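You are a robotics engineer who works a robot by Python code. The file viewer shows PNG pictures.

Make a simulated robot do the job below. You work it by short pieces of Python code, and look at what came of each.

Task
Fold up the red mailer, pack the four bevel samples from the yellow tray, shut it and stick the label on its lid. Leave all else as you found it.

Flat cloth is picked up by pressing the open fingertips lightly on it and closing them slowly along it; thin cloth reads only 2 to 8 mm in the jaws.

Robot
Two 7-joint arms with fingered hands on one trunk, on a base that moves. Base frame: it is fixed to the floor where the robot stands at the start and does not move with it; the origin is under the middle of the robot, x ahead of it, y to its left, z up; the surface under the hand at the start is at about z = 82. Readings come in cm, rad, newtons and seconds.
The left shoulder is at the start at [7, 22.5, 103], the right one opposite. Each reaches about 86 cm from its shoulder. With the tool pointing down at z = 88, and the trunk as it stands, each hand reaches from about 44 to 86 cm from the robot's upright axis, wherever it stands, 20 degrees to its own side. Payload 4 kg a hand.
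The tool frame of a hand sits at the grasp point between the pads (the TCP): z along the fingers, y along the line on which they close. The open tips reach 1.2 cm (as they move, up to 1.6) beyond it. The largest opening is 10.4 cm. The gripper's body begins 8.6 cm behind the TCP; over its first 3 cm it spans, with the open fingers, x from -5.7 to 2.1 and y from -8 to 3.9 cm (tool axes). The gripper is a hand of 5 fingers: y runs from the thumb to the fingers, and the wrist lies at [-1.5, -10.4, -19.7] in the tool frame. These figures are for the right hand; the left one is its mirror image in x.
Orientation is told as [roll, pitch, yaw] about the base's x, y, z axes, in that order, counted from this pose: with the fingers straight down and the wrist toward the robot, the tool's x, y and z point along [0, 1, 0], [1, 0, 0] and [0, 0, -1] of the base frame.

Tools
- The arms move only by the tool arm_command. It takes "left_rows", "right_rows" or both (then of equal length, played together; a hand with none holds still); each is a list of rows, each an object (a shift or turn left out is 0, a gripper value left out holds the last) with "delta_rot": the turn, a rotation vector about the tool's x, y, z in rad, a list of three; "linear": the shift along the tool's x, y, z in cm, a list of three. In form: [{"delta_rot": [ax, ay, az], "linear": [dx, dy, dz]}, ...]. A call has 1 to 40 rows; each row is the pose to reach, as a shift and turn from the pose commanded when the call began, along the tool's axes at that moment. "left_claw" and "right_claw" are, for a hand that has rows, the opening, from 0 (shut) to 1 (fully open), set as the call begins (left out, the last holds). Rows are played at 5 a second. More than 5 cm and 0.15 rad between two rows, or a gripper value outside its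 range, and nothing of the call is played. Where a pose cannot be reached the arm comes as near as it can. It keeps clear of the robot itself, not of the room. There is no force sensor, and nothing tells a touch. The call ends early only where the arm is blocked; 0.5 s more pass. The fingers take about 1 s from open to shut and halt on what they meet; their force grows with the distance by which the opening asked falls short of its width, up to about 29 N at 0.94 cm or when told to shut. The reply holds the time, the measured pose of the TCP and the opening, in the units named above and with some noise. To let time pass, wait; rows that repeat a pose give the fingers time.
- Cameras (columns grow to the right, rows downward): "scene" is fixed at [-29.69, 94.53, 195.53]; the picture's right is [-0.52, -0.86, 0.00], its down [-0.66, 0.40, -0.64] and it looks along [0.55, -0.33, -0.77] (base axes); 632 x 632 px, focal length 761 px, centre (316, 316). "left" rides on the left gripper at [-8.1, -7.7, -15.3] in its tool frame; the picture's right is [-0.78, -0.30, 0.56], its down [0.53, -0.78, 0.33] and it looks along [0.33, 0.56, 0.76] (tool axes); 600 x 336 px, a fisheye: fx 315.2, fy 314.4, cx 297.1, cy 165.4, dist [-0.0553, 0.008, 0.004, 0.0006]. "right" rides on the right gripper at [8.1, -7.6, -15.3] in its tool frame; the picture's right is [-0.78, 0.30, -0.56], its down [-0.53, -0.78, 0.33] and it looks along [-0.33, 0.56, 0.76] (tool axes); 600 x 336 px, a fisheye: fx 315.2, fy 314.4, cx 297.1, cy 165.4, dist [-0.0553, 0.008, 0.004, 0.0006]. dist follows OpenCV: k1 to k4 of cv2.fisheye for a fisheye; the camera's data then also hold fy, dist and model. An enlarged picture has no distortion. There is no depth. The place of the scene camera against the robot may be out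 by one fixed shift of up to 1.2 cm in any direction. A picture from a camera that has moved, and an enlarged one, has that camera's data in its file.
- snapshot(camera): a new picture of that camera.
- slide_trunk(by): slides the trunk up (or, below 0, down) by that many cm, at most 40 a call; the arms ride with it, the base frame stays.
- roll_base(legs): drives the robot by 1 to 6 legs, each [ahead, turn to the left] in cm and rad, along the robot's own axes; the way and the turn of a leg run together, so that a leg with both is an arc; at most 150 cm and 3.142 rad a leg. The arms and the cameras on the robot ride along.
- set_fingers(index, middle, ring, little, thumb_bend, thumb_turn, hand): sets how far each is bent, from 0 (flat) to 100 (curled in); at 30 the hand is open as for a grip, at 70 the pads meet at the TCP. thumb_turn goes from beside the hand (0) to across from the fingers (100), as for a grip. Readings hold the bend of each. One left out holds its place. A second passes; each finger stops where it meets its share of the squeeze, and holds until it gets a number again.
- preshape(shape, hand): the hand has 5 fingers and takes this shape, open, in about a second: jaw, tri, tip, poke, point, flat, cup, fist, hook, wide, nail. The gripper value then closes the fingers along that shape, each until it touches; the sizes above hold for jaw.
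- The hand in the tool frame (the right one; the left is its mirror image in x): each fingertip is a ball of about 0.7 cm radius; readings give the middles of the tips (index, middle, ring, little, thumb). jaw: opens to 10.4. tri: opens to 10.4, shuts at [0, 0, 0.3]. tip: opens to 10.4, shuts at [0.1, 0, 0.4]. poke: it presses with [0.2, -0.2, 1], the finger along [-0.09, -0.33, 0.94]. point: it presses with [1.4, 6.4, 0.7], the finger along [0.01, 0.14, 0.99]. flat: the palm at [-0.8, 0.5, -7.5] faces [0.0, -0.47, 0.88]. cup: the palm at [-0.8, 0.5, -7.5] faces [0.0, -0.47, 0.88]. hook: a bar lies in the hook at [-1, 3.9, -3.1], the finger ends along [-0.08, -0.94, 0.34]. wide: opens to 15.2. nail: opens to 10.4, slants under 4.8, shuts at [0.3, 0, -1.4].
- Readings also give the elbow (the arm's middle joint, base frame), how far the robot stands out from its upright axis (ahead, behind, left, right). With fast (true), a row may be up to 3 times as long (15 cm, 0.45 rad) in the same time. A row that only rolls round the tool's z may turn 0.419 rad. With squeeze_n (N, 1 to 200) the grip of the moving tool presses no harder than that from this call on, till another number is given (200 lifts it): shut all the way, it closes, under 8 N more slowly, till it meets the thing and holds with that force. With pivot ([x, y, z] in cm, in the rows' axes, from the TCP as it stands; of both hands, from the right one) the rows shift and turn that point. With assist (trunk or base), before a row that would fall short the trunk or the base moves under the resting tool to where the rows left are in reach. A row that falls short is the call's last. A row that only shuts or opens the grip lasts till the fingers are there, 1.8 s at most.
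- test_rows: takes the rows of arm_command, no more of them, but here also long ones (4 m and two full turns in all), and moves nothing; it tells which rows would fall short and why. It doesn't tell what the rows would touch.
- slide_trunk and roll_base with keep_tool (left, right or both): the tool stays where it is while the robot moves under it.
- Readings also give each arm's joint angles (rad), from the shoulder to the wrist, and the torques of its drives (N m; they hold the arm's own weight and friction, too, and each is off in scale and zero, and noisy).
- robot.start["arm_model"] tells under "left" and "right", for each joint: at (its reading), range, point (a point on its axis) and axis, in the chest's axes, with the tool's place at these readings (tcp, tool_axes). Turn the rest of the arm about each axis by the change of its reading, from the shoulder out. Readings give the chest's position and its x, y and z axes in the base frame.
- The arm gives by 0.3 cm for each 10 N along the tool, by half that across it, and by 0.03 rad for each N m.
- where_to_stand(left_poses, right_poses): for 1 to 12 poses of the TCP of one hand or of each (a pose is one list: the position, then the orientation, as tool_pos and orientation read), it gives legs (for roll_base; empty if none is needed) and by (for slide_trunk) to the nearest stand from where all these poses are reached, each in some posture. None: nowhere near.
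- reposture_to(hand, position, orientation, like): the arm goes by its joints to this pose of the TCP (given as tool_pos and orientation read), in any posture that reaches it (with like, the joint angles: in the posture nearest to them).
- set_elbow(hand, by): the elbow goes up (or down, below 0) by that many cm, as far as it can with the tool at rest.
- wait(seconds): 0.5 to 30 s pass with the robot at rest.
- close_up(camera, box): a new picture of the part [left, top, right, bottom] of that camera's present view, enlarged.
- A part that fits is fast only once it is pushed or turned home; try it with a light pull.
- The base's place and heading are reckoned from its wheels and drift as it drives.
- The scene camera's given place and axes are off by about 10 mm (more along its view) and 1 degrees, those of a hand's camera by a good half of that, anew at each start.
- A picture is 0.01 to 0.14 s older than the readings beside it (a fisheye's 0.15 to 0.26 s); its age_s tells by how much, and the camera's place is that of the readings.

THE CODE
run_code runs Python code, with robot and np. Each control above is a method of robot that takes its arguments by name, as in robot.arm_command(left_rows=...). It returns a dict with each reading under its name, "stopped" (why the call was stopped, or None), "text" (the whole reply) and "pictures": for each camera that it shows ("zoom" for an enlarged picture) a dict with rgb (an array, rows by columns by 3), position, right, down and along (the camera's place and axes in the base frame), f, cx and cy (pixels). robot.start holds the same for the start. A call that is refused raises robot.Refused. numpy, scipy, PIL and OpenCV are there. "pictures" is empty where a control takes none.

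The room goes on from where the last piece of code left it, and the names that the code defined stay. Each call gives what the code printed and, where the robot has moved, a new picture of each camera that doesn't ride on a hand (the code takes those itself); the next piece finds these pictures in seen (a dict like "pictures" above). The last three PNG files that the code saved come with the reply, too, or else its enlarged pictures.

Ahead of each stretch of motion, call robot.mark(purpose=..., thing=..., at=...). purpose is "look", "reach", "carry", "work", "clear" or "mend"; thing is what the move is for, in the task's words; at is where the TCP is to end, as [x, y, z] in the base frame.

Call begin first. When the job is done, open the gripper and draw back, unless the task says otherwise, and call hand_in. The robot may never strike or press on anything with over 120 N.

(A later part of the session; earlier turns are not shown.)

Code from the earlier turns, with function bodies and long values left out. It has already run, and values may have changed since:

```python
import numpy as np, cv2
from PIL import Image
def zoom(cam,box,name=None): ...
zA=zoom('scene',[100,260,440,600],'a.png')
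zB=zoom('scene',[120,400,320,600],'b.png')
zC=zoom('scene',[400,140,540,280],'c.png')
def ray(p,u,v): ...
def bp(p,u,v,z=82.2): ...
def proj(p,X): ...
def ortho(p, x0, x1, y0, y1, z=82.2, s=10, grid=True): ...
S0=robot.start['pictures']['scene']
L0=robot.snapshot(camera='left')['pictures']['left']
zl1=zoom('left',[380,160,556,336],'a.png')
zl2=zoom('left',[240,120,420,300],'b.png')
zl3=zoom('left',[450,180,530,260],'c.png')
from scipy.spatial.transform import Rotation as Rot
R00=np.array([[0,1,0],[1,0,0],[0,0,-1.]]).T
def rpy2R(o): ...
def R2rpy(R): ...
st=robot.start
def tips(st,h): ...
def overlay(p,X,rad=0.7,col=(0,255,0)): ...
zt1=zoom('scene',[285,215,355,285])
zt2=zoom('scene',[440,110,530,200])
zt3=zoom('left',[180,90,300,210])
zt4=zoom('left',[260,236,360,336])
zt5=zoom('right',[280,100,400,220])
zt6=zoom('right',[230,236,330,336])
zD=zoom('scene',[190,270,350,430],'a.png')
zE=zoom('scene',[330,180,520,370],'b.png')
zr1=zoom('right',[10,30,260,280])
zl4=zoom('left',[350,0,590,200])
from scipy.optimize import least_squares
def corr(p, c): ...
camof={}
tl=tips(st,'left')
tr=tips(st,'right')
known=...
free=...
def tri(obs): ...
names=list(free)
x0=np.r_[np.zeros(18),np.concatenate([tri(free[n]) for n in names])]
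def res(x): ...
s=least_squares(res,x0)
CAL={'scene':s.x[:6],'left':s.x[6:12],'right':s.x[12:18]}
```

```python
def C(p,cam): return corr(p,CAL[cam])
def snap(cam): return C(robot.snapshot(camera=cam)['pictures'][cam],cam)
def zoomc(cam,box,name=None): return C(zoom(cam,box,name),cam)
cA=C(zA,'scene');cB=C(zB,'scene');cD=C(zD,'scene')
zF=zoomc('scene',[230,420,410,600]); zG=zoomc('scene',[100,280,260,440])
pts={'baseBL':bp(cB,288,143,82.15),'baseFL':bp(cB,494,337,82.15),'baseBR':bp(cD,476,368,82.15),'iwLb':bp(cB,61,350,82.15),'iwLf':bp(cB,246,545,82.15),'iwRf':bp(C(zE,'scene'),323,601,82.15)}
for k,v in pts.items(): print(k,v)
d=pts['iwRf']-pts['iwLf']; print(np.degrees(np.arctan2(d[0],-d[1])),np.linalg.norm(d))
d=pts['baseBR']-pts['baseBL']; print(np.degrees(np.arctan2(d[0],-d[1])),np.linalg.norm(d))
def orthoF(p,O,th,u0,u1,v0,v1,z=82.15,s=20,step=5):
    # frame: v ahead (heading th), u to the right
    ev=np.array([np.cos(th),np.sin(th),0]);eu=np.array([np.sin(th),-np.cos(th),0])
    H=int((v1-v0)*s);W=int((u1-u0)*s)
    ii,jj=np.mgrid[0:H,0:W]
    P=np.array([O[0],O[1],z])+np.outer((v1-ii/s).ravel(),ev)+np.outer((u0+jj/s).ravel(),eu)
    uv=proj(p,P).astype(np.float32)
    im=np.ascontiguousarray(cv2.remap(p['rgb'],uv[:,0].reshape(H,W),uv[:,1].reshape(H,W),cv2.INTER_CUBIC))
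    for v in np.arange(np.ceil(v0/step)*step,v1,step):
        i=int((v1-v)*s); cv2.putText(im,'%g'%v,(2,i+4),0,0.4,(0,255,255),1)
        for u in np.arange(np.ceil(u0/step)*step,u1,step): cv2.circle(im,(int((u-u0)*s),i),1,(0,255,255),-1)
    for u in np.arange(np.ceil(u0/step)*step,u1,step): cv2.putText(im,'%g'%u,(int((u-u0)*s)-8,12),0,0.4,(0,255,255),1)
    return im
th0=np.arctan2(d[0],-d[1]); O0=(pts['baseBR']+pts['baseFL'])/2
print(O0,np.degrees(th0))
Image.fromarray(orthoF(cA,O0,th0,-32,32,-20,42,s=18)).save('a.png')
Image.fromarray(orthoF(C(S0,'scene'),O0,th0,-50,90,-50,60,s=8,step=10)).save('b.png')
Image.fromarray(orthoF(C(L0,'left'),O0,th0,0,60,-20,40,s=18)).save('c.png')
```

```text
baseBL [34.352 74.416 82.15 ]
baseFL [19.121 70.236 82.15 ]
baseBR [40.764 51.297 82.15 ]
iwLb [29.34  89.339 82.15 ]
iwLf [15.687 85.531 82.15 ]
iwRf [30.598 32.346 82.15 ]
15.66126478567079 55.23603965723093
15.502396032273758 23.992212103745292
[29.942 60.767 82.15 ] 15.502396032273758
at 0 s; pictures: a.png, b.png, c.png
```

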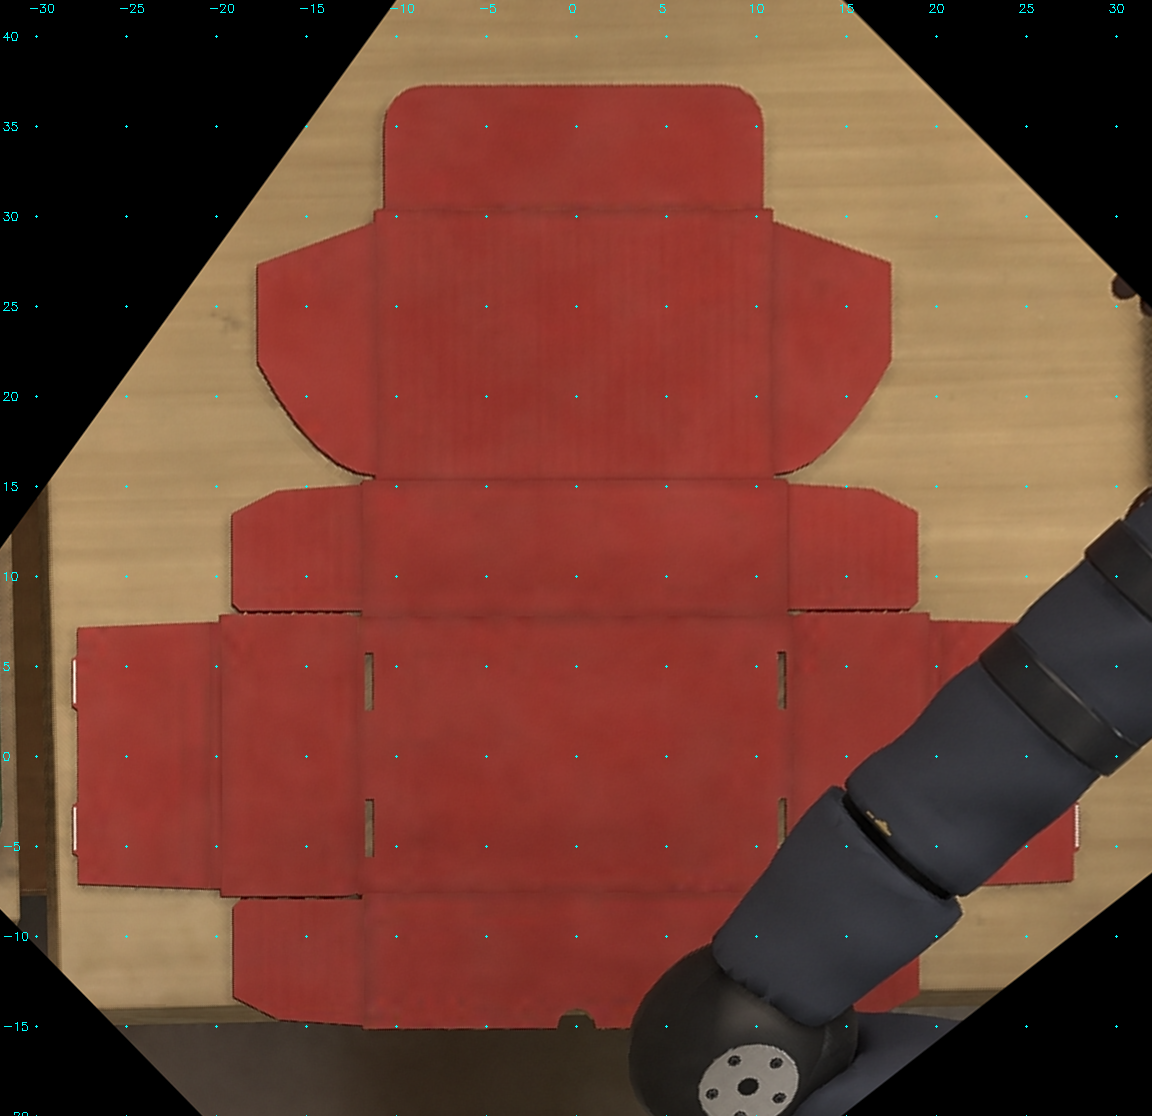

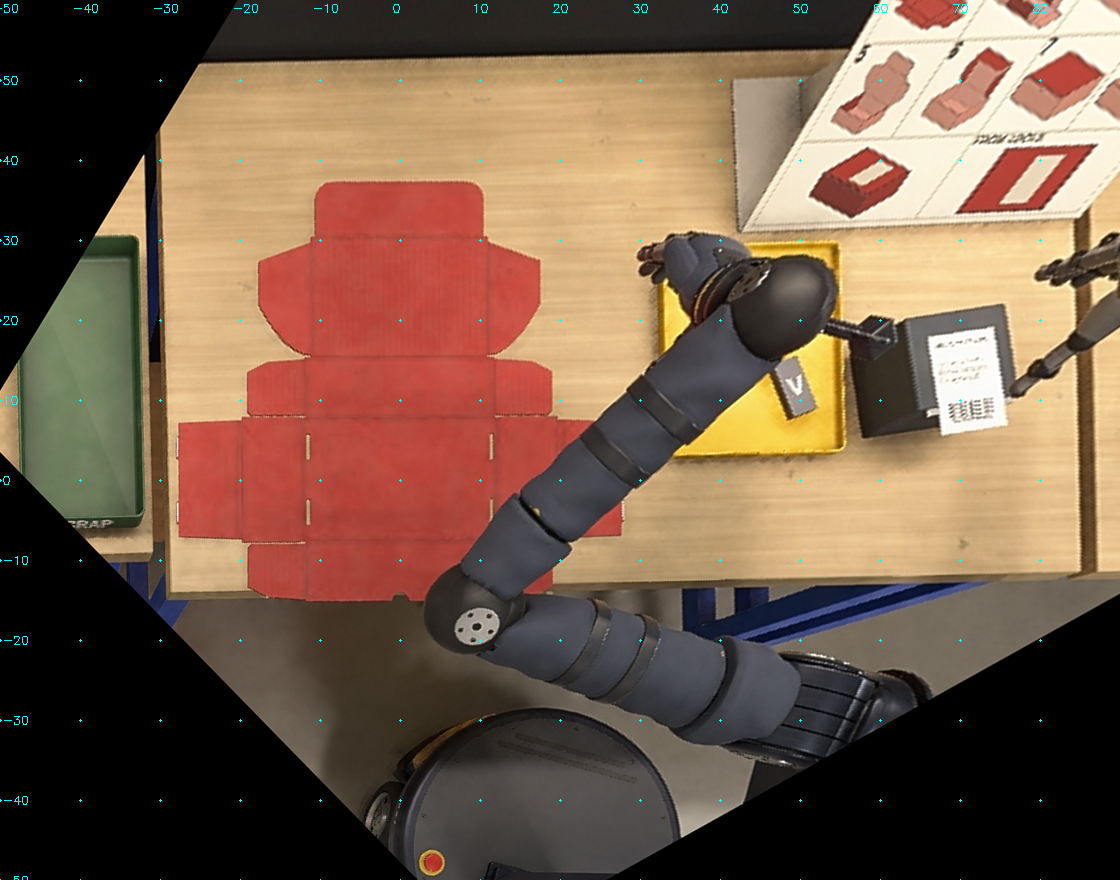

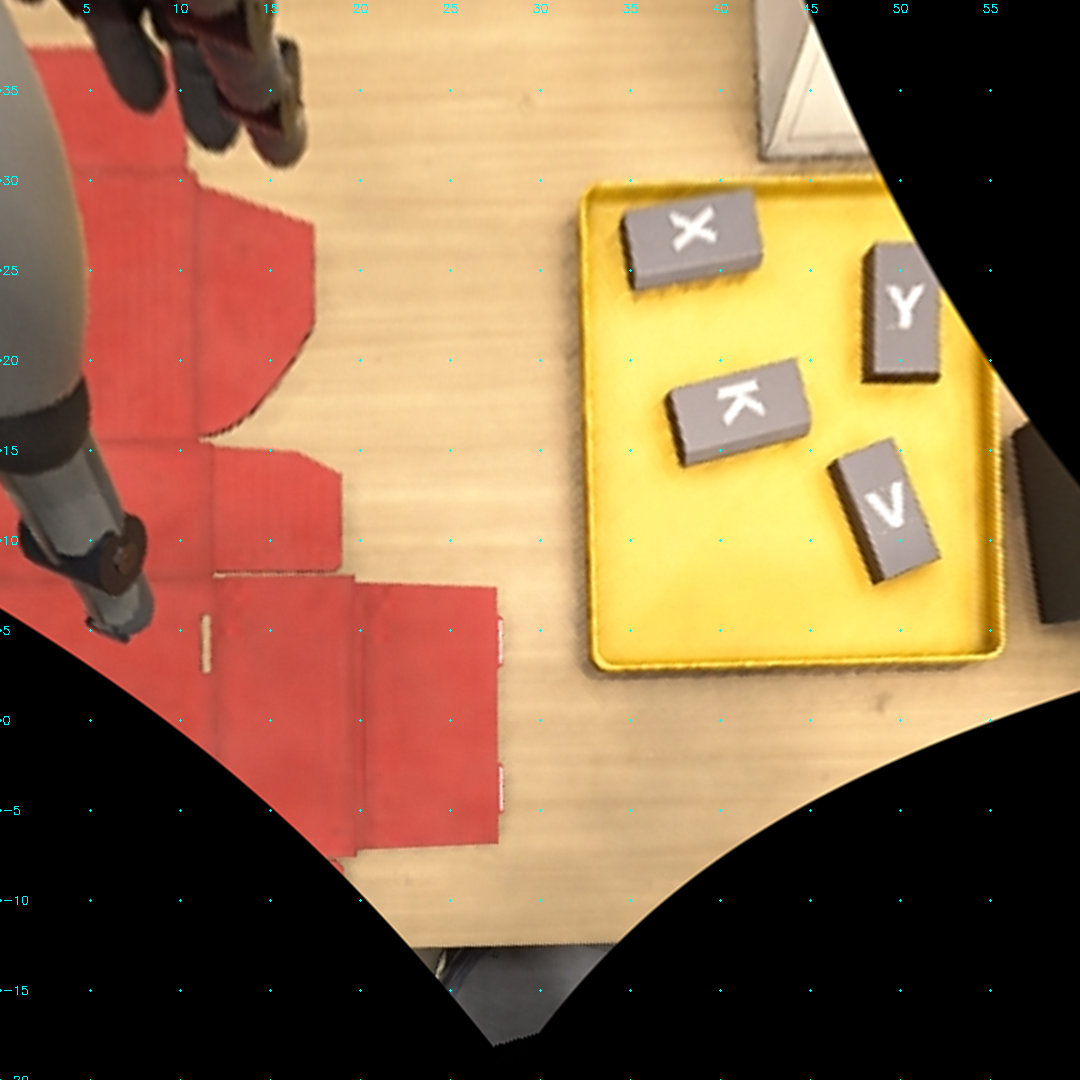

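```python
import time
zh1=zoomc('scene',[445,65,585,205],'a.png')
zh2=zoomc('right',[240,60,520,336],'b.png')
zh3=zoomc('scene',[290,180,450,340],'c.png')
print([m for m in dir(robot) if not m.startswith('_')])
```

```text
['Refused', 'start']
at 0 s; pictures: a.png, b.png, c.png
```

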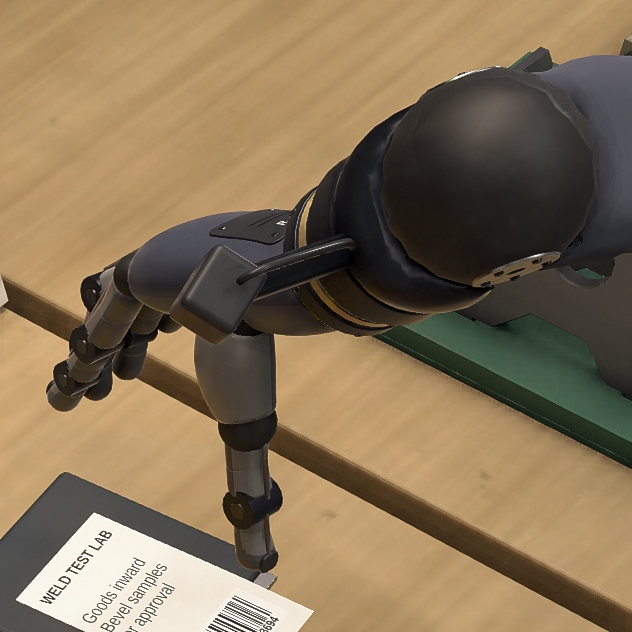

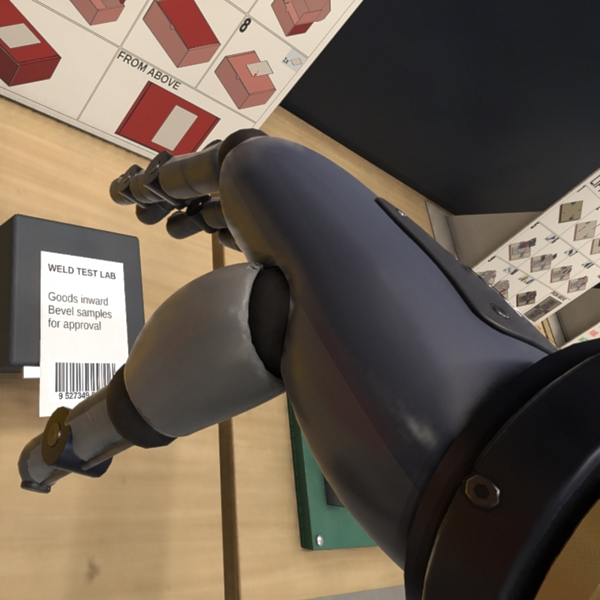

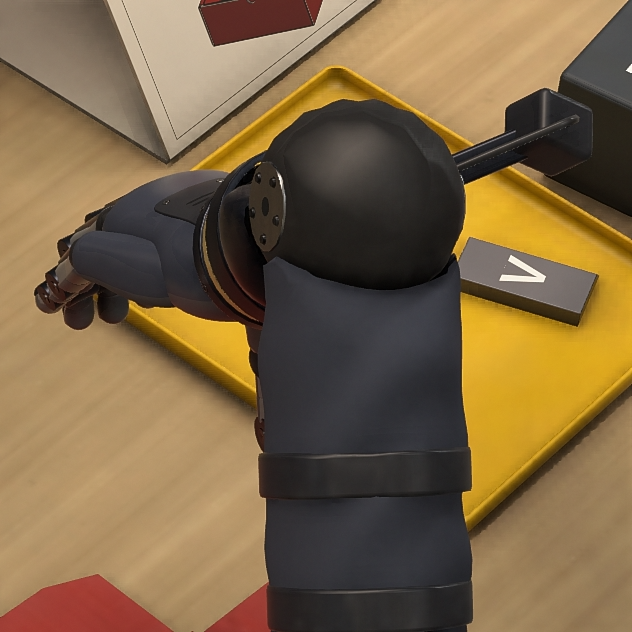

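```python
Rr=rpy2R(st['right_orientation']);Pr=np.array(st['right_tool_pos'])
c5=C(zt5,'right');c6=C(zt6,'right');ct2=C(zt2,'scene')
for n,o in {'PIP':[(ct2,161,222),(c5,255,183)],'DIP':[(ct2,133,272),(c5,170,213)],'MCP':[(zh1,130,272),(zh2,238,162)],'tIP':[(ct2,404,478),(c6,252,355)],'tMCP':[(zh1,247,432),(zh2,135,408)],'tnail':[(ct2,453,557),(c6,193,520)]}.items():
    X=tri(o); print(n,(X-Pr)@Rr,[ (proj(p,X)[0]-[u,v]).round(0) for p,u,v in o])
AM=st['arm_model']
def fk(h,q,frames=False):
    m=AM[h]; R=np.eye(3); t=np.zeros(3); pts=[];axs=[]
    for i in range(7):
        a=np.array(m['axis'][i]);a=a/np.linalg.norm(a);p=np.array(m['point'][i])
        pts.append(R@p+t);axs.append(R@a)
        Ri=Rot.from_rotvec(a*(q[i]-m['at'][i])).as_matrix()
        t=t+R@(p-Ri@p); R=R@Ri
    P=R@np.array(m['tcp'])+t; RT=R@np.array(m['tool_axes']).T
    return (P,RT,np.array(pts),np.array(axs)) if frames else (P,RT)
for h in ['left','right']:
    P,RT,pp,ax=fk(h,np.zeros(7),True); print(h,P,RT,pp,ax,sep='\n')
```

```text
PIP [ 1.446  4.564 -3.478] [array([0., 1.]), array([ 1., -1.])]
DIP [ 1.372  5.268 -1.316] [array([1., 1.]), array([ 1., -2.])]
MCP [ 0.019  4.202 -6.673] [array([-2.,  4.]), array([ 5., -1.])]
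tIP [ 0.826 -5.193 -1.776] [array([-2.,  0.]), array([3., 4.])]
tMCP [ 0.36  -4.24  -4.849] [array([-1.,  0.]), array([1., 1.])]
tnail [-0.26  -6.517  0.334] [array([-2.,  1.]), array([3., 4.])]
left
[  3.461  21.011 -86.017]
[[ 0.     0.799 -0.602]
 [ 1.     0.     0.   ]
 [ 0.    -0.602 -0.799]]
[[  6.99   15.48    0.01 ]
 [  6.99   22.48    0.01 ]
 [  6.985  22.489  -9.885]
 [  8.983  22.491 -32.981]
 [  6.984  22.499 -42.905]
 [  6.983  22.508 -63.979]
 [  6.984  22.509 -69.477]]
[[ 0. -1. -0.]
 [ 1. -0.  0.]
 [-0. -0.  1.]
 [-0. -1. -0.]
 [-0. -0.  1.]
 [-0. -1. -0.]
 [-0. -0.  1.]]
right
[  3.463 -21.015 -86.029]
[[-0.     0.799 -0.602]
 [ 1.     0.     0.   ]
 [ 0.    -0.602 -0.799]]
[[  6.99  -15.52    0.   ]
 [  6.991 -22.52   -0.002]
 [  6.998 -22.526  -9.9  ]
 [  8.997 -22.521 -32.996]
 [  6.992 -22.519 -42.923]
 [  6.993 -22.524 -63.997]
 [  6.99  -22.521 -69.495]]
[[ 0. -1. -0.]
 [-1.  0. -0.]
 [ 0.  0. -1.]
 [ 0. -1. -0.]
 [ 0.  0. -1.]
 [-0. -1. -0.]
 [ 0.  0. -1.]]
at 0 s; pictures: none, as the robot has not moved
```

```python
n1=zoomc('right',[235,290,285,336]); n2=zoomc('left',[305,286,355,336]); n3=zoomc('scene',[488,170,514,196]); n4=zoomc('left',[300,190,340,240])
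Image.fromarray(np.hstack([n1['rgb'],n2['rgb']])).save('a.png')
Image.fromarray(n3['rgb']).save('b.png'); Image.fromarray(n4['rgb']).save('c.png')
print(n1['f'],n2['f'],n3['f'],n4['f'])
```

```text
2238.2 2238.2 12178.7 2238.2
at 0 s; pictures: a.png, b.png, c.png
```

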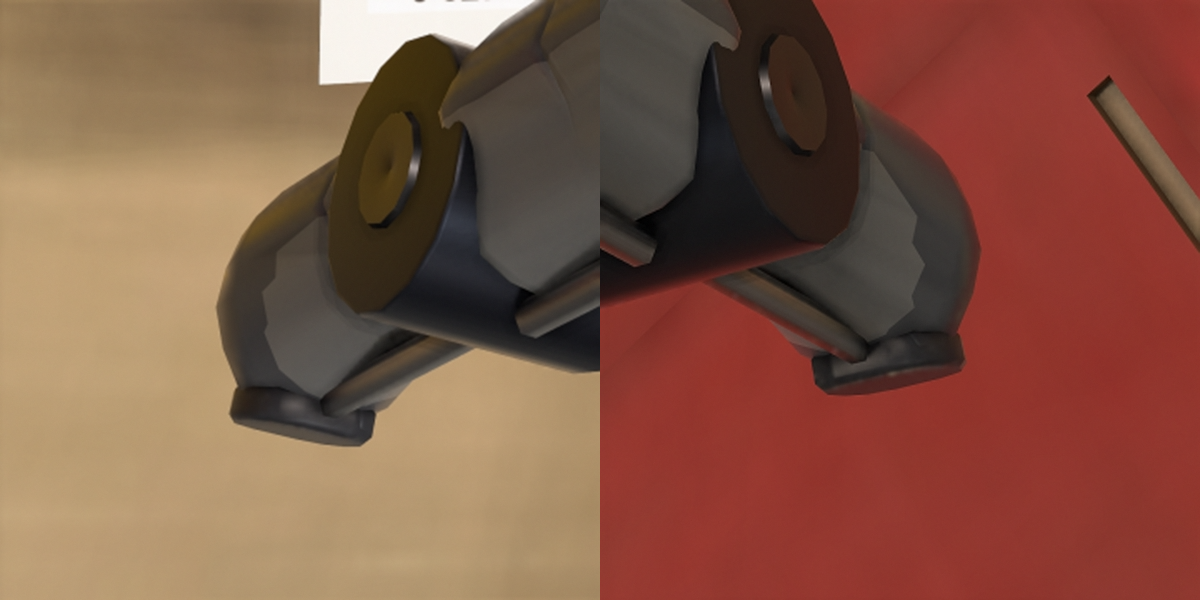

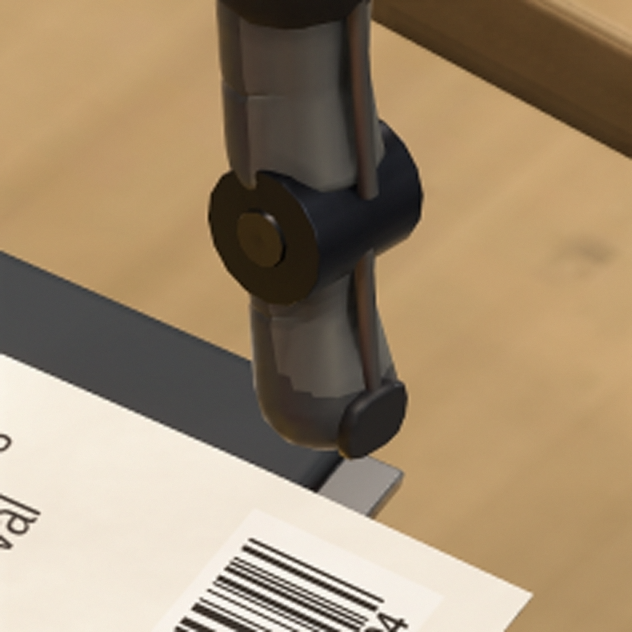

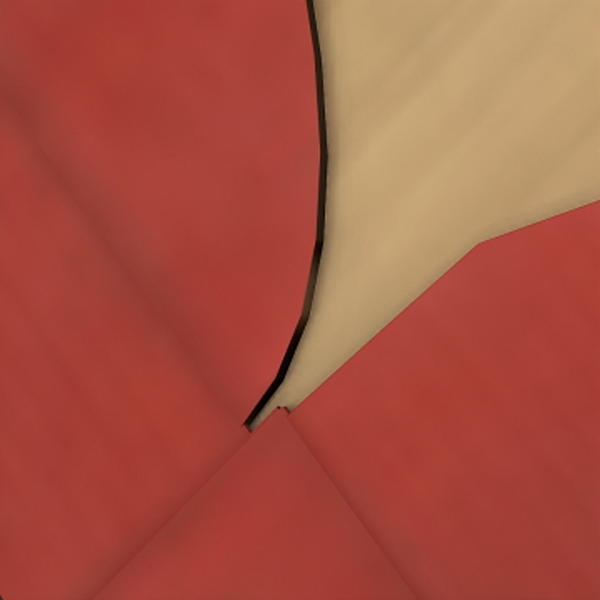

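```python
im=n4['rgb'].astype(int)
for row in [330,350,400,410]:
    s_=im[row].sum(1); idx=np.where(s_<110)[0]; print(row,idx.min(),idx.max())
    X=bp(n4,idx.min()-0.5,row,82.15)
    print([proj(n4,X-[0,0,t])[0].round(1) for t in (0.15,0.2,0.3)])
Image.fromarray(cv2.resize(n4['rgb'][300:450,220:370],None,fx=5,fy=5,interpolation=cv2.INTER_CUBIC)).save('a.png')
n5=zoomc('scene',[215,440,245,470],'b.png')
```

```text
330 295 302
[array([298.6, 331.7]), array([300. , 332.2]), array([302.8, 333.3])]
350 287 294
[array([290.7, 351.6]), array([292.1, 352.1]), array([294.8, 353.2])]
400 260 267
[array([263.7, 401.5]), array([265.2, 401.9]), array([268. , 402.9])]
410 253 260
[array([256.8, 411.4]), array([258.2, 411.9]), array([261. , 412.9])]
at 0 s; pictures: a.png, b.png
```

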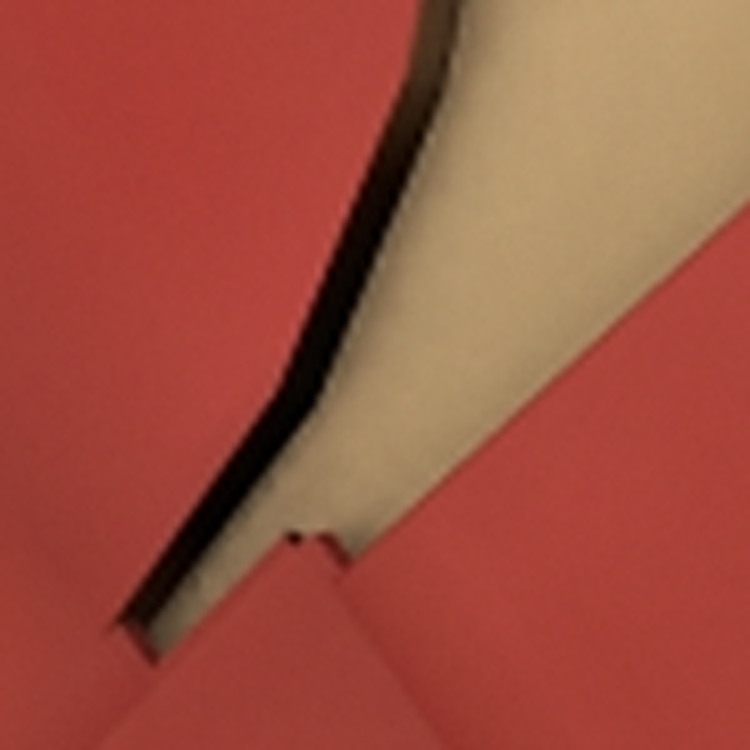

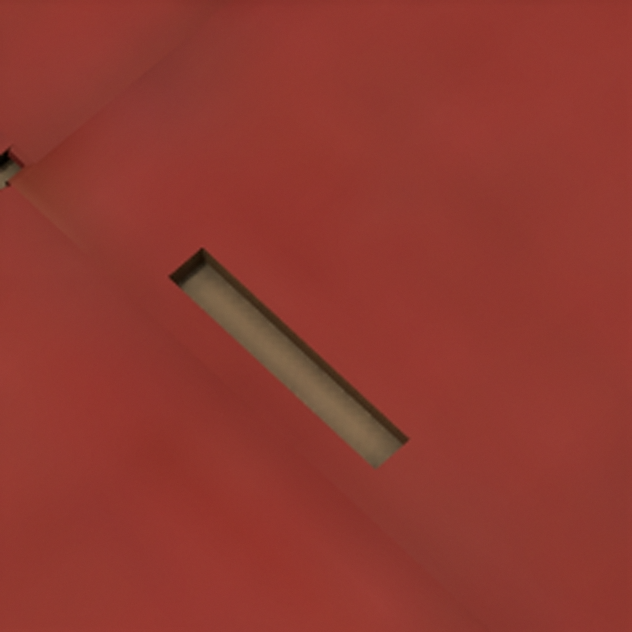

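```python
ZT=81.85
BOX={'O':np.array([O0[0],O0[1],ZT])+0.1*np.array([np.cos(th0),np.sin(th0),0])-0.05*np.array([np.sin(th0),-np.cos(th0),0]),'th':th0}
def BR():
    t=BOX['th']; return np.array([[np.sin(t),-np.cos(t),0],[np.cos(t),np.sin(t),0],[0,0,1.]]).T
def W(p): return BOX['O']+np.asarray(p,float)@BR().T
def B(p): return (np.asarray(p,float)-BOX['O'])@BR()
RD=np.array([[-1,0,0],[0,1,0],[0,0,-1.]]).T   # default tool axes in box frame
def ori(yaw=0,pitch=0,roll=0):
    # yaw: left turn about up; pitch: fingers swing ahead (tool y goes up); roll: hand leans to its right (deg)
    return Rot.from_euler('z',yaw,degrees=True).as_matrix()@Rot.from_euler('y',roll,degrees=True).as_matrix()@Rot.from_euler('x',pitch,degrees=True).as_matrix()@RD
def ik(h,P,R,q0,it=60):
    q=np.array(q0,float);lo,hi=np.array(AM[h]['range']).T
    for _ in range(it):
        p,r,pts,ax=fk(h,q,True)
        e=np.r_[(P-p)/30,Rot.from_matrix(R@r.T).as_rotvec()]
        if np.linalg.norm(e)<1e-4: break
        J=np.r_[np.cross(ax,p-pts).T/30,ax.T]
        dq=J.T@np.linalg.solve(J@J.T+1e-3*np.eye(6),e)
        q=np.clip(q+dq*min(1,0.4/np.abs(dq).max()),lo+0.02,hi-0.02)
    return q,np.linalg.norm(e[:3])*30,np.linalg.norm(e[3:])
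def iksweep(h,P,R,n=25,seed=0):
    rng=np.random.default_rng(seed);lo,hi=np.array(AM[h]['range']).T;out=[]
    for i in range(n):
        q,e1,e2=ik(h,P,R,rng.uniform(lo,hi)*0.7)
        if e1<0.1 and e2<0.01: out.append((np.minimum(q-lo,hi-q).min(),q,fk(h,q,True)[2][3]))
    return sorted(out,key=lambda a:-a[0])
def chestpose(h,Pb,Rb,stand):
    # stand=(u,v,chest z above table), heading along v
    M=np.array([[0,1,0],[-1,0,0],[0,0,1.]])
    return M@(np.array(Pb,float)-stand),M@Rb
poses=[('left','hold lean',[-4,-3,1],ori(-90,0,35)),('left','hold',[-4,0,1],ori(-90,0,0)),('right','far',[3,36,0.5],ori(0,0,0)),('right','lid up',[3,-5,22],ori(0,0,0)),
('right','front',[4,-14,-1],ori(15,25,0)),('right','sideR',[28,0,1],ori(90,35,0)),('right','sideUp',[10,0,13],ori(90,0,0)),('right','pinch',[10,0,3],ori(90,-10,0))]
for stand in [(0,-44,36),(0,-50,30),(0,-50,40)]:
    print(stand)
    for h,n,P,R in poses:
        Pc,Rc=chestpose(h,P,R,np.array(stand));o=iksweep(h,Pc,Rc,12)
        print('  ',h,n,len(o),[(round(a[0],2),a[1].round(1),a[2].round(0)) for a in o[:1]])
```

```text
(0, -44, 36)
   left hold lean 9 [(np.float64(0.25), array([ 0.2,  0.6, -0.8,  2.3,  0.5, -1.1, -0.8]), array([ 14.,  39., -28.]))]
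   left hold 6 [(np.float64(0.53), array([ 0.5,  0.4, -0.7,  1.8,  1.1, -1.5, -0.7]), array([ 24.,  34., -26.]))]
   right far 0 []
   right lid up 2 [(np.float64(0.03), array([ 1.5,  0.4, -1.3,  2.3, -2.1,  2. , -1.4]), array([ 38., -33.,  -1.]))]
   right front 4 [(np.float64(0.13), array([-0.4,  0.5, -1. ,  2.4, -0.8, -1. ,  0.9]), array([ -3., -36., -28.]))]
   right sideR 5 [(np.float64(0.51), array([ 0.3,  0.9, -0.3,  1.4, -1. ,  1.5,  1.5]), array([ 15., -48., -20.]))]
   right sideUp 5 [(np.float64(0.41), array([ 0.8,  0.6, -0.6,  2. , -1.7,  1.6,  2.6]), array([ 28., -41., -19.]))]
   right pinch 6 [(np.float64(0.45), array([ 0.7,  0.6, -0.9,  1.9, -1.9,  1.5,  2.5]), array([ 27., -40., -20.]))]
(0, -50, 30)
   left hold lean 10 [(np.float64(0.34), array([ 0.6,  0.6, -0.8,  2.2, -2.4,  1.1,  2.5]), array([ 23.,  40., -23.]))]
   left hold 4 [(np.float64(0.52), array([ 0.9,  0.5, -1. ,  1.7, -1.7,  1.3,  2.5]), array([ 32.,  37., -17.]))]
   right far 0 []
   right lid up 2 [(np.float64(0.13), array([ 1.7,  0.4, -1.3,  2.1, -2. ,  1.9, -1.6]), array([ 38., -34.,   3.]))]
   right front 5 [(np.float64(0.04), array([ 1.3,  0.4, -2.2,  2.5, -0.2, -1.8,  1.9]), array([ 36., -35., -10.]))]
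   right sideR 6 [(np.float64(0.71), array([ 1.2,  1.1, -1.6,  1.2, -0.3,  1.3,  1.2]), array([ 23., -51.,  -7.]))]
   right sideUp 5 [(np.float64(0.46), array([ 1.1,  0.6, -0.9,  1.7, -1.5,  1.5,  2.5]), array([ 32., -41., -10.]))]
   right pinch 4 [(np.float64(0.49), array([ 1. ,  0.6, -1. ,  1.7, -1.7,  1.5,  2.5]), array([ 32., -39., -14.]))]
(0, -50, 40)
   left hold lean 8 [(np.float64(0.51), array([ 0.3,  0.5, -0.8,  2. ,  0.6, -0.9, -0.9]), array([ 17.,  38., -28.]))]
   left hold 6 [(np.float64(0.68), array([ 0.8,  0.5, -1. ,  1.5, -1.8,  1.2,  2.3]), array([ 29.,  36., -20.]))]
   right far 0 []
   right lid up 1 [(np.float64(0.16), array([ 1.4,  0.4, -1.3,  2.2, -2.3,  1.8, -1.6]), array([ 37., -35.,  -5.]))]
   right front 4 [(np.float64(0.31), array([ 1. ,  0.5, -2.2,  2.2, -0.4, -1.6,  2. ]), array([ 32., -36., -17.]))]
   right sideR 6 [(np.float64(0.41), array([ 0.5,  0.7, -0.5,  0.9, -1. ,  1.6,  1.3]), array([ 22., -43., -21.]))]
   right sideUp 4 [(np.float64(0.6), array([ 1.2,  0.7, -1.3,  1.7, -1.4,  1.1,  2.4]), array([ 31., -44.,  -9.]))]
   right pinch 5 [(np.float64(0.63), array([ 0.8,  0.5, -1. ,  1.6, -1.9,  1.4,  2.4]), array([ 29., -38., -19.]))]
at 0 s; pictures: none, as the robot has not moved
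```

```python
S={}
def upd(r):
    for k,v in r.items():
        if k not in('pictures','text'): S[k]=v
    if r.get('stopped'): print('STOPPED:',r['stopped'])
    return r
upd(st)
def meas(h): return np.array(S[h+'_tool_pos'],float),rpy2R(S[h+'_orientation'])
tgt=W([4,-51,0]); x,y,hd=S['robot x, y, heading']
d=tgt[:2]-[x,y]; a=np.arctan2(-d[1],-d[0])
robot.mark(purpose='reach',thing='red mailer',at=[float(v) for v in W([0,-5,30])])
upd(robot.slide_trunk(by=16))
r=upd(robot.roll_base(legs=[[0,float(a-hd)],[-float(np.linalg.norm(d)),0],[0,float(th0-a)]]))
print(r['text'])
LA=snap('left');RA=snap('right')
Image.fromarray(np.vstack([LA['rgb'],RA['rgb']])).save('a.png')
```

```text
time_s: 12.1
left_tool_pos: [12.17, 97.26, 118.43]
left_orientation: [0.0, 0.001, 0.258]
left_opening: 10.35
left_shape: jaw
left_bend: [30.0, 30.0, 30.0, 30.0, 30.0, 97.0]
left_fingertips: [[-0.58, 5.8, 0.3], [1.15, 5.92, 0.38], [2.81, 6.0, 0.05], [4.33, 5.71, -1.92], [-0.02, -5.9, 0.2]]
left_joint angles: [0.251, 1.463, 0.511, 1.965, 1.522, -1.714, 0.344]
left_joint torques: [5.7, 11.91, 5.66, -0.72, -0.23, 0.66, 0.03]
left_elbow: [-20.88, 98.49, 117.14]
right_tool_pos: [30.09, 64.84, 120.15]
right_orientation: [-0.003, 0.0, 0.256]
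right_opening: 10.34
right_shape: jaw
right_bend: [30.0, 30.0, 30.0, 30.0, 30.0, 97.0]
right_fingertips: [[0.57, 5.81, 0.29], [-1.12, 5.88, 0.36], [-2.8, 5.9, -0.01], [-4.26, 5.68, -1.89], [-0.05, -5.89, 0.19]]
right_joint angles: [2.025, 0.052, -1.431, 1.511, -1.77, 1.688, -1.707]
right_joint torques: [15.02, 2.85, 6.87, -2.04, -0.71, -0.07, 0.02]
right_elbow: [25.39, 30.69, 133.81]
trunk travel left (down, up): [-68.5, 25.5]
robot x, y, heading: [-15.73, 42.87, 0.266]
stands out: [57.6, 27.0, 62.0, 30.8]
chest position: [-15.77, 42.94, 119.09]
chest axes: [[0.967, 0.2547, -0.0001], [-0.2547, 0.967, -0.0005], [0.0, 0.0005, 1.0]]
at 12 s; pictures: scene, a.png
```

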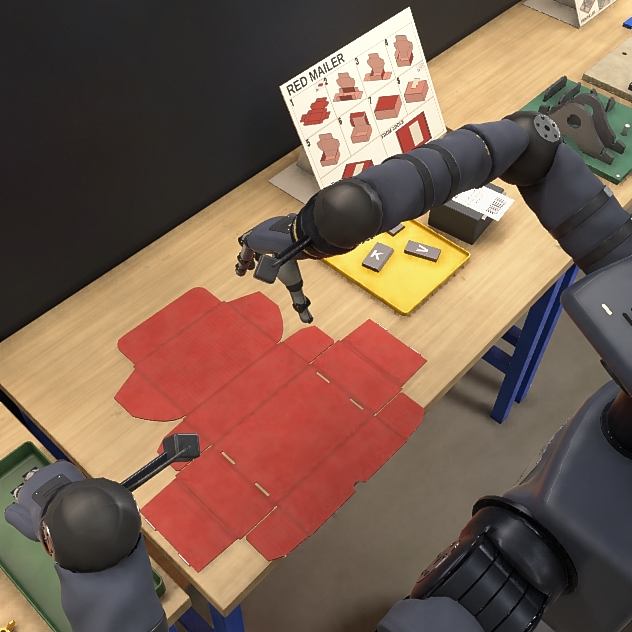

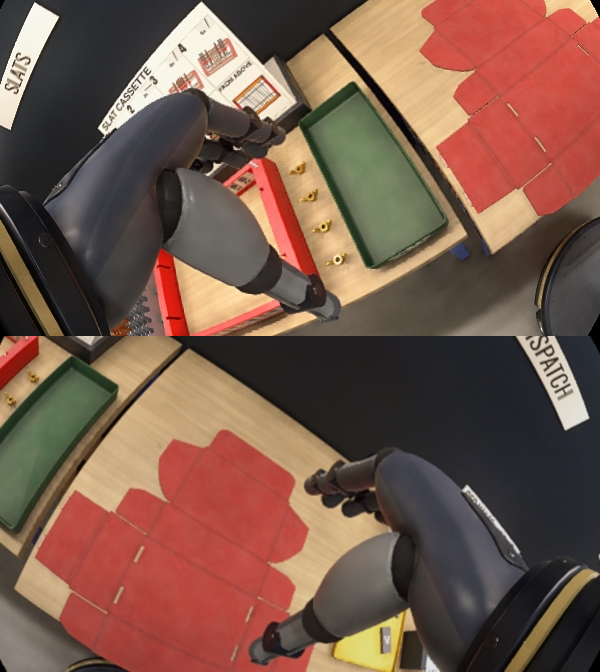

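```python
st1=dict(S)
ya=zoom('right',[20,80,276,336]); yb=zoom('left',[400,0,600,230])
Image.fromarray(ya['rgb']).resize((1200,1200),Image.BICUBIC).save('a.png')
Image.fromarray(yb['rgb']).resize((1200,1200),Image.BICUBIC).save('b.png')
yc=zoom('scene',[225,225,335,335])
Image.fromarray(overlay(C(yc,'scene'),tips(S,'right'))).save('c.png'); print(proj(C(yc,'scene'),tips(S,'right')))
```

```text
[[ 50.63  270.979]
 [102.913 234.546]
 [154.547 187.197]
 [203.207 105.169]
 [419.304 530.947]]
at 12 s; pictures: a.png, b.png, c.png
```

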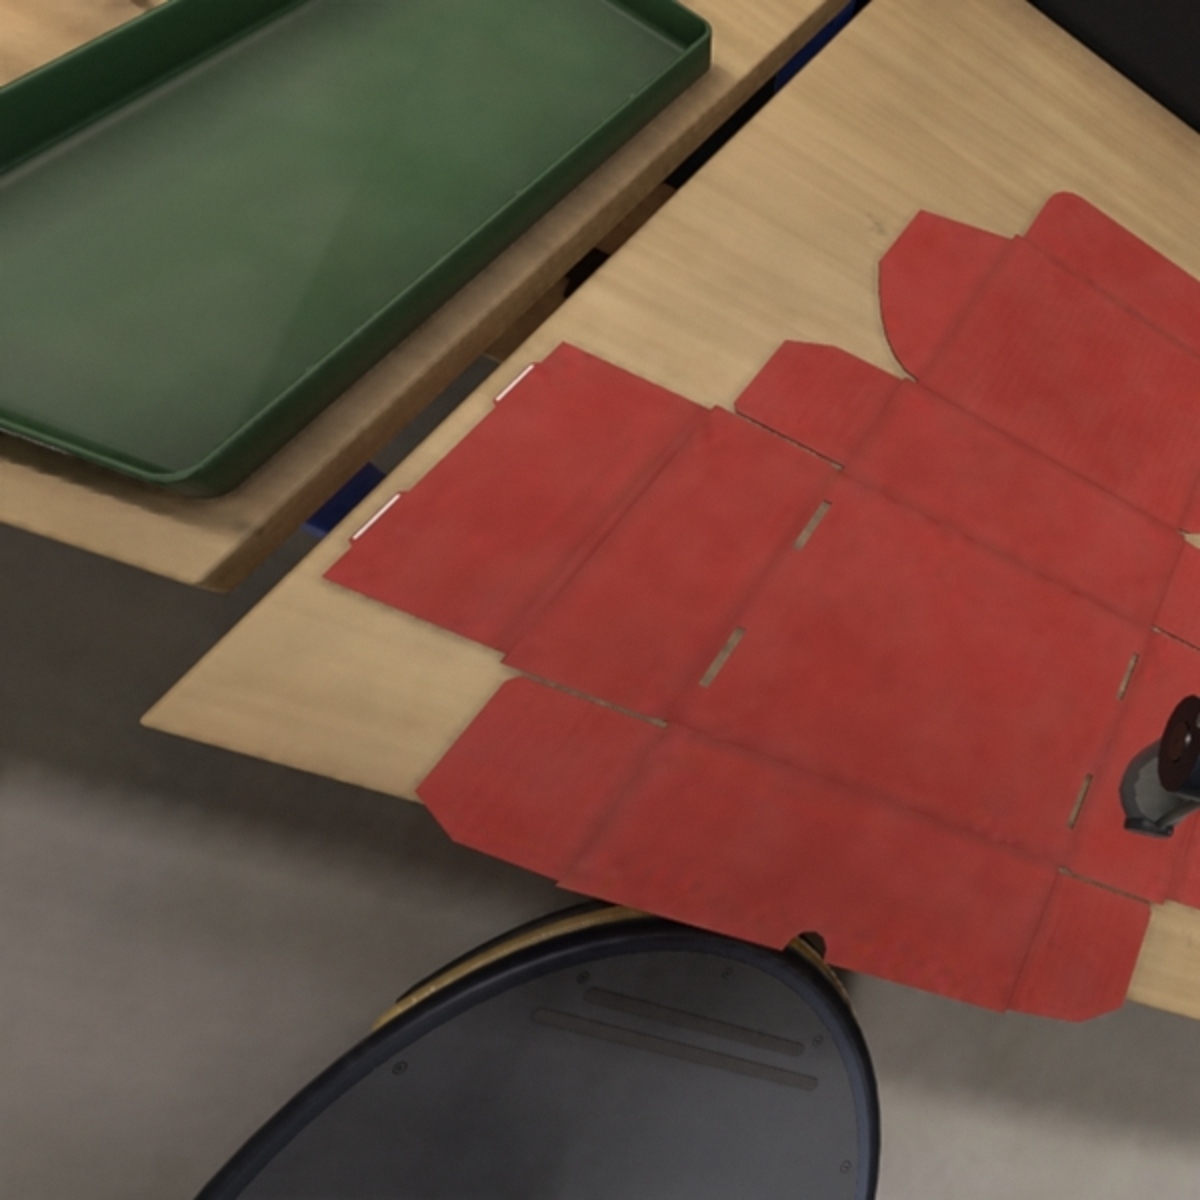

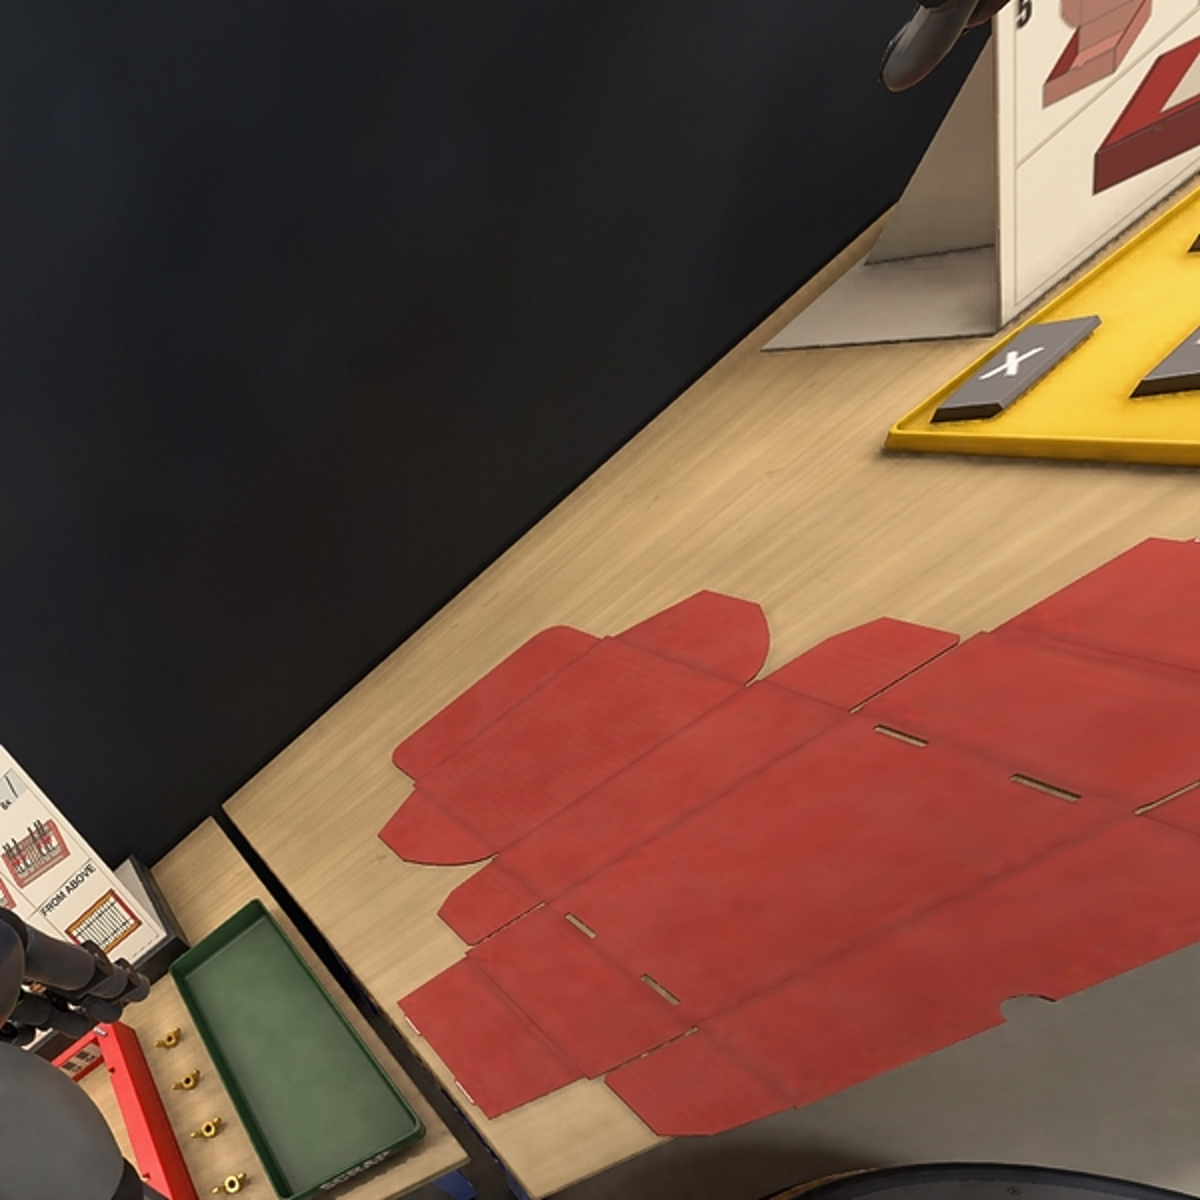

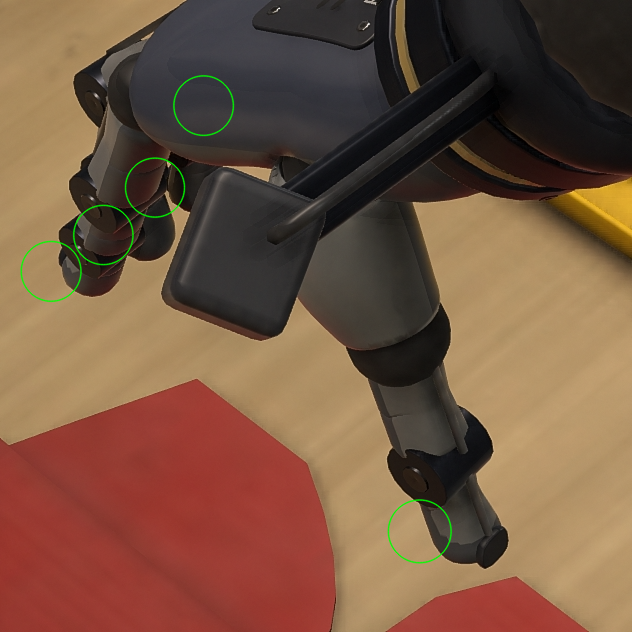

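```python
for p_,c_ in [(ya,'right'),(yb,'left'),(yc,'scene')]: camof[id(p_)]=c_
moved={id(ya),id(yb)}
def add(n,*o): free.setdefault(n,[]).extend(o)
A_=lambda u,v:(ya,u/2-0.25,v/2-0.25); B_=lambda u,v:(yb,u/2-0.25,v/2-0.25)
add('iwLb',A_(563,342),B_(397,1002),(zB,61,350)); add('iwLf',A_(323,577),B_(491,1118),(zB,246,545))
add('lfL1',A_(921,210),B_(377,837),(zA,26,256)); add('eL2',A_(785,340),B_(438,914),(zB,117,163)); add('eL1',A_(834,346),(zB,139,117))
add('feL',A_(416,793),(zB,470,510)); add('bw',A_(1184,533)); add('lf1',B_(703,589)); add('lf2',B_(758,603)); add('lid',B_(609,636)); add('e2',B_(884,617)); add('e1',B_(838,634)); add('ow',B_(987,631)); add('iwb',B_(1151,537))
add('fwL',A_(557,885),B_(798,1108),(zB,598,432))
tr1=tips(st1,'right'); known2=[(yc,tr1[0],92,266),(yc,tr1[1],145,231),(yc,tr1[4],458,532)]
names=list(free); onblank=[n for n in names if n not in('knot','labTL','labBL','labTR','V')]
c0=np.array([-15.73,42.87,0])
def odo2true(o,X): return c0+(np.asarray(X)-c0)@Rot.from_euler('z',o[2]).as_matrix().T+[o[0],o[1],0]
def campose(p,Cc,o):
    q=corr(p,Cc[camof[id(p)]])
    if id(p) in moved:
        Rz=Rot.from_euler('z',o[2]).as_matrix(); q['position']=odo2true(o,q['position'])
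        for k in('right','down','along'): q[k]=Rz@q[k]
    return q
def res2(x):
    Cc={'scene':x[:6],'left':x[6:12],'right':x[12:18]};o=x[18:21]
    r=[x[:3]/1.0,x[3:6]/0.017,x[6:9]/0.5,x[9:12]/0.01,x[12:15]/0.5,x[15:18]/0.01]
    cache={}
    def cp(p):
        if id(p) not in cache: cache[id(p)]=campose(p,Cc,o)
        return cache[id(p)]
    for p,X,u,v in known+[(p,odo2true(o,X),u,v) for p,X,u,v in known2]:
        q=cp(p); d=np.linalg.norm(X-q['position']); r.append((proj(q,X)[0]-[u,v])/(0.08*p['f']/d))
    for i,n in enumerate(names):
        X=x[22+3*i:25+3*i]
        if n in onblank: r.append([(X[2]-x[21])/0.05])
        for p,u,v in free[n]: r.append((proj(cp(p),X)[0]-[u,v])/(4 if n in('knot','V') else 1.5))
    return np.concatenate(r)
x0=np.r_[s.x[:18],0,0,0,82.1,np.concatenate([tri([(C(p,camof[id(p)]),u,v) for p,u,v in free[n]]) for n in names])]
s2=least_squares(res2,x0)
print(s2.x[:18].reshape(3,6),s2.x[18:22],np.sqrt(np.mean(s2.fun**2)),np.abs(s2.fun).max())
CAL={'scene':s2.x[:6],'left':s2.x[6:12],'right':s2.x[12:18]}
ODO={'c':c0.copy(),'o':s2.x[18:21].copy()}
def true2odo(X): return ODO['c']+(np.asarray(X)-ODO['c']-[ODO['o'][0],ODO['o'][1],0])@Rot.from_euler('z',ODO['o'][2]).as_matrix()
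def C(p,cam):
    q=corr(p,CAL[cam])
    if cam=='scene':
        Rz=Rot.from_euler('z',-ODO['o'][2]).as_matrix(); q['position']=true2odo(q['position'])
        for k in('right','down','along'): q[k]=Rz@q[k]
    return q
PT={n:true2odo(s2.x[22+3*i:25+3*i]) for i,n in enumerate(names)}
d=(PT['iwf']+PT['iwb'])/2-(PT['iwLf']+PT['iwLb'])/2
ZT=s2.x[21]-0.28
BOX['th']=np.arctan2(d[0],-d[1]); BOX['O']=(PT['iwf']+PT['iwb']+PT['iwLf']+PT['iwLb'])/4; BOX['O'][2]=ZT
print(BOX,np.degrees(BOX['th']))
for n in names: print(n,B(PT[n]))
print('robot',B([-15.73,42.87,119.09]))
Image.fromarray(orthoF(C(ya,'right'),BOX['O'],BOX['th'],-40,20,-20,20,z=ZT+0.28,s=20)).save('a.png')
Image.fromarray(orthoF(C(ya,'right'),BOX['O'],BOX['th'],-40,20,-20,20,z=ZT,s=20)).save('b.png')
```

```text
[[ 0.555 -0.5    0.413 -0.003  0.006 -0.02 ]
 [ 0.129  0.602  0.428 -0.001 -0.003  0.003]
 [ 0.265 -0.489 -0.215 -0.007 -0.011 -0.009]] [-0.517 -0.844 -0.002 82.076] 0.5188486248530417 1.5949058630029924
{'O': array([30.437, 61.861, 81.796]), 'th': np.float64(0.2755036584433129)} 15.785196869215598
lf1 [17.657 27.231  0.266]
lf2 [17.66  21.85   0.275]
lid [11.088 30.216  0.261]
bw [11.87  15.171  0.277]
e1 [16.642 14.62   0.304]
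e2 [19.055 13.41   0.282]
e3 [19.067  8.368  0.286]
ow [19.788  7.768  0.27 ]
iwf [27.664 -7.112  0.279]
iwb [27.611  7.112  0.284]
knot [48.677  0.28   0.357]
labTL [58.921 13.297  7.473]
labBL [60.377  1.825  7.619]
labTR [65.884 13.996  8.078]
V [48.776  9.688  1.877]
base [11.951  7.892  0.289]
slot [11.64   5.653  0.292]
iwLb [-27.632   7.099   0.28 ]
iwLf [-27.643  -7.099   0.277]
lfL1 [-17.558  27.235   0.278]
eL2 [-19.012  13.422   0.281]
eL1 [-16.451  14.755   0.284]
feL [-19.013 -13.525   0.276]
fwL [-11.895 -15.198   0.278]
robot [  5.716 -49.592  37.294]
at 12 s; pictures: a.png, b.png
```

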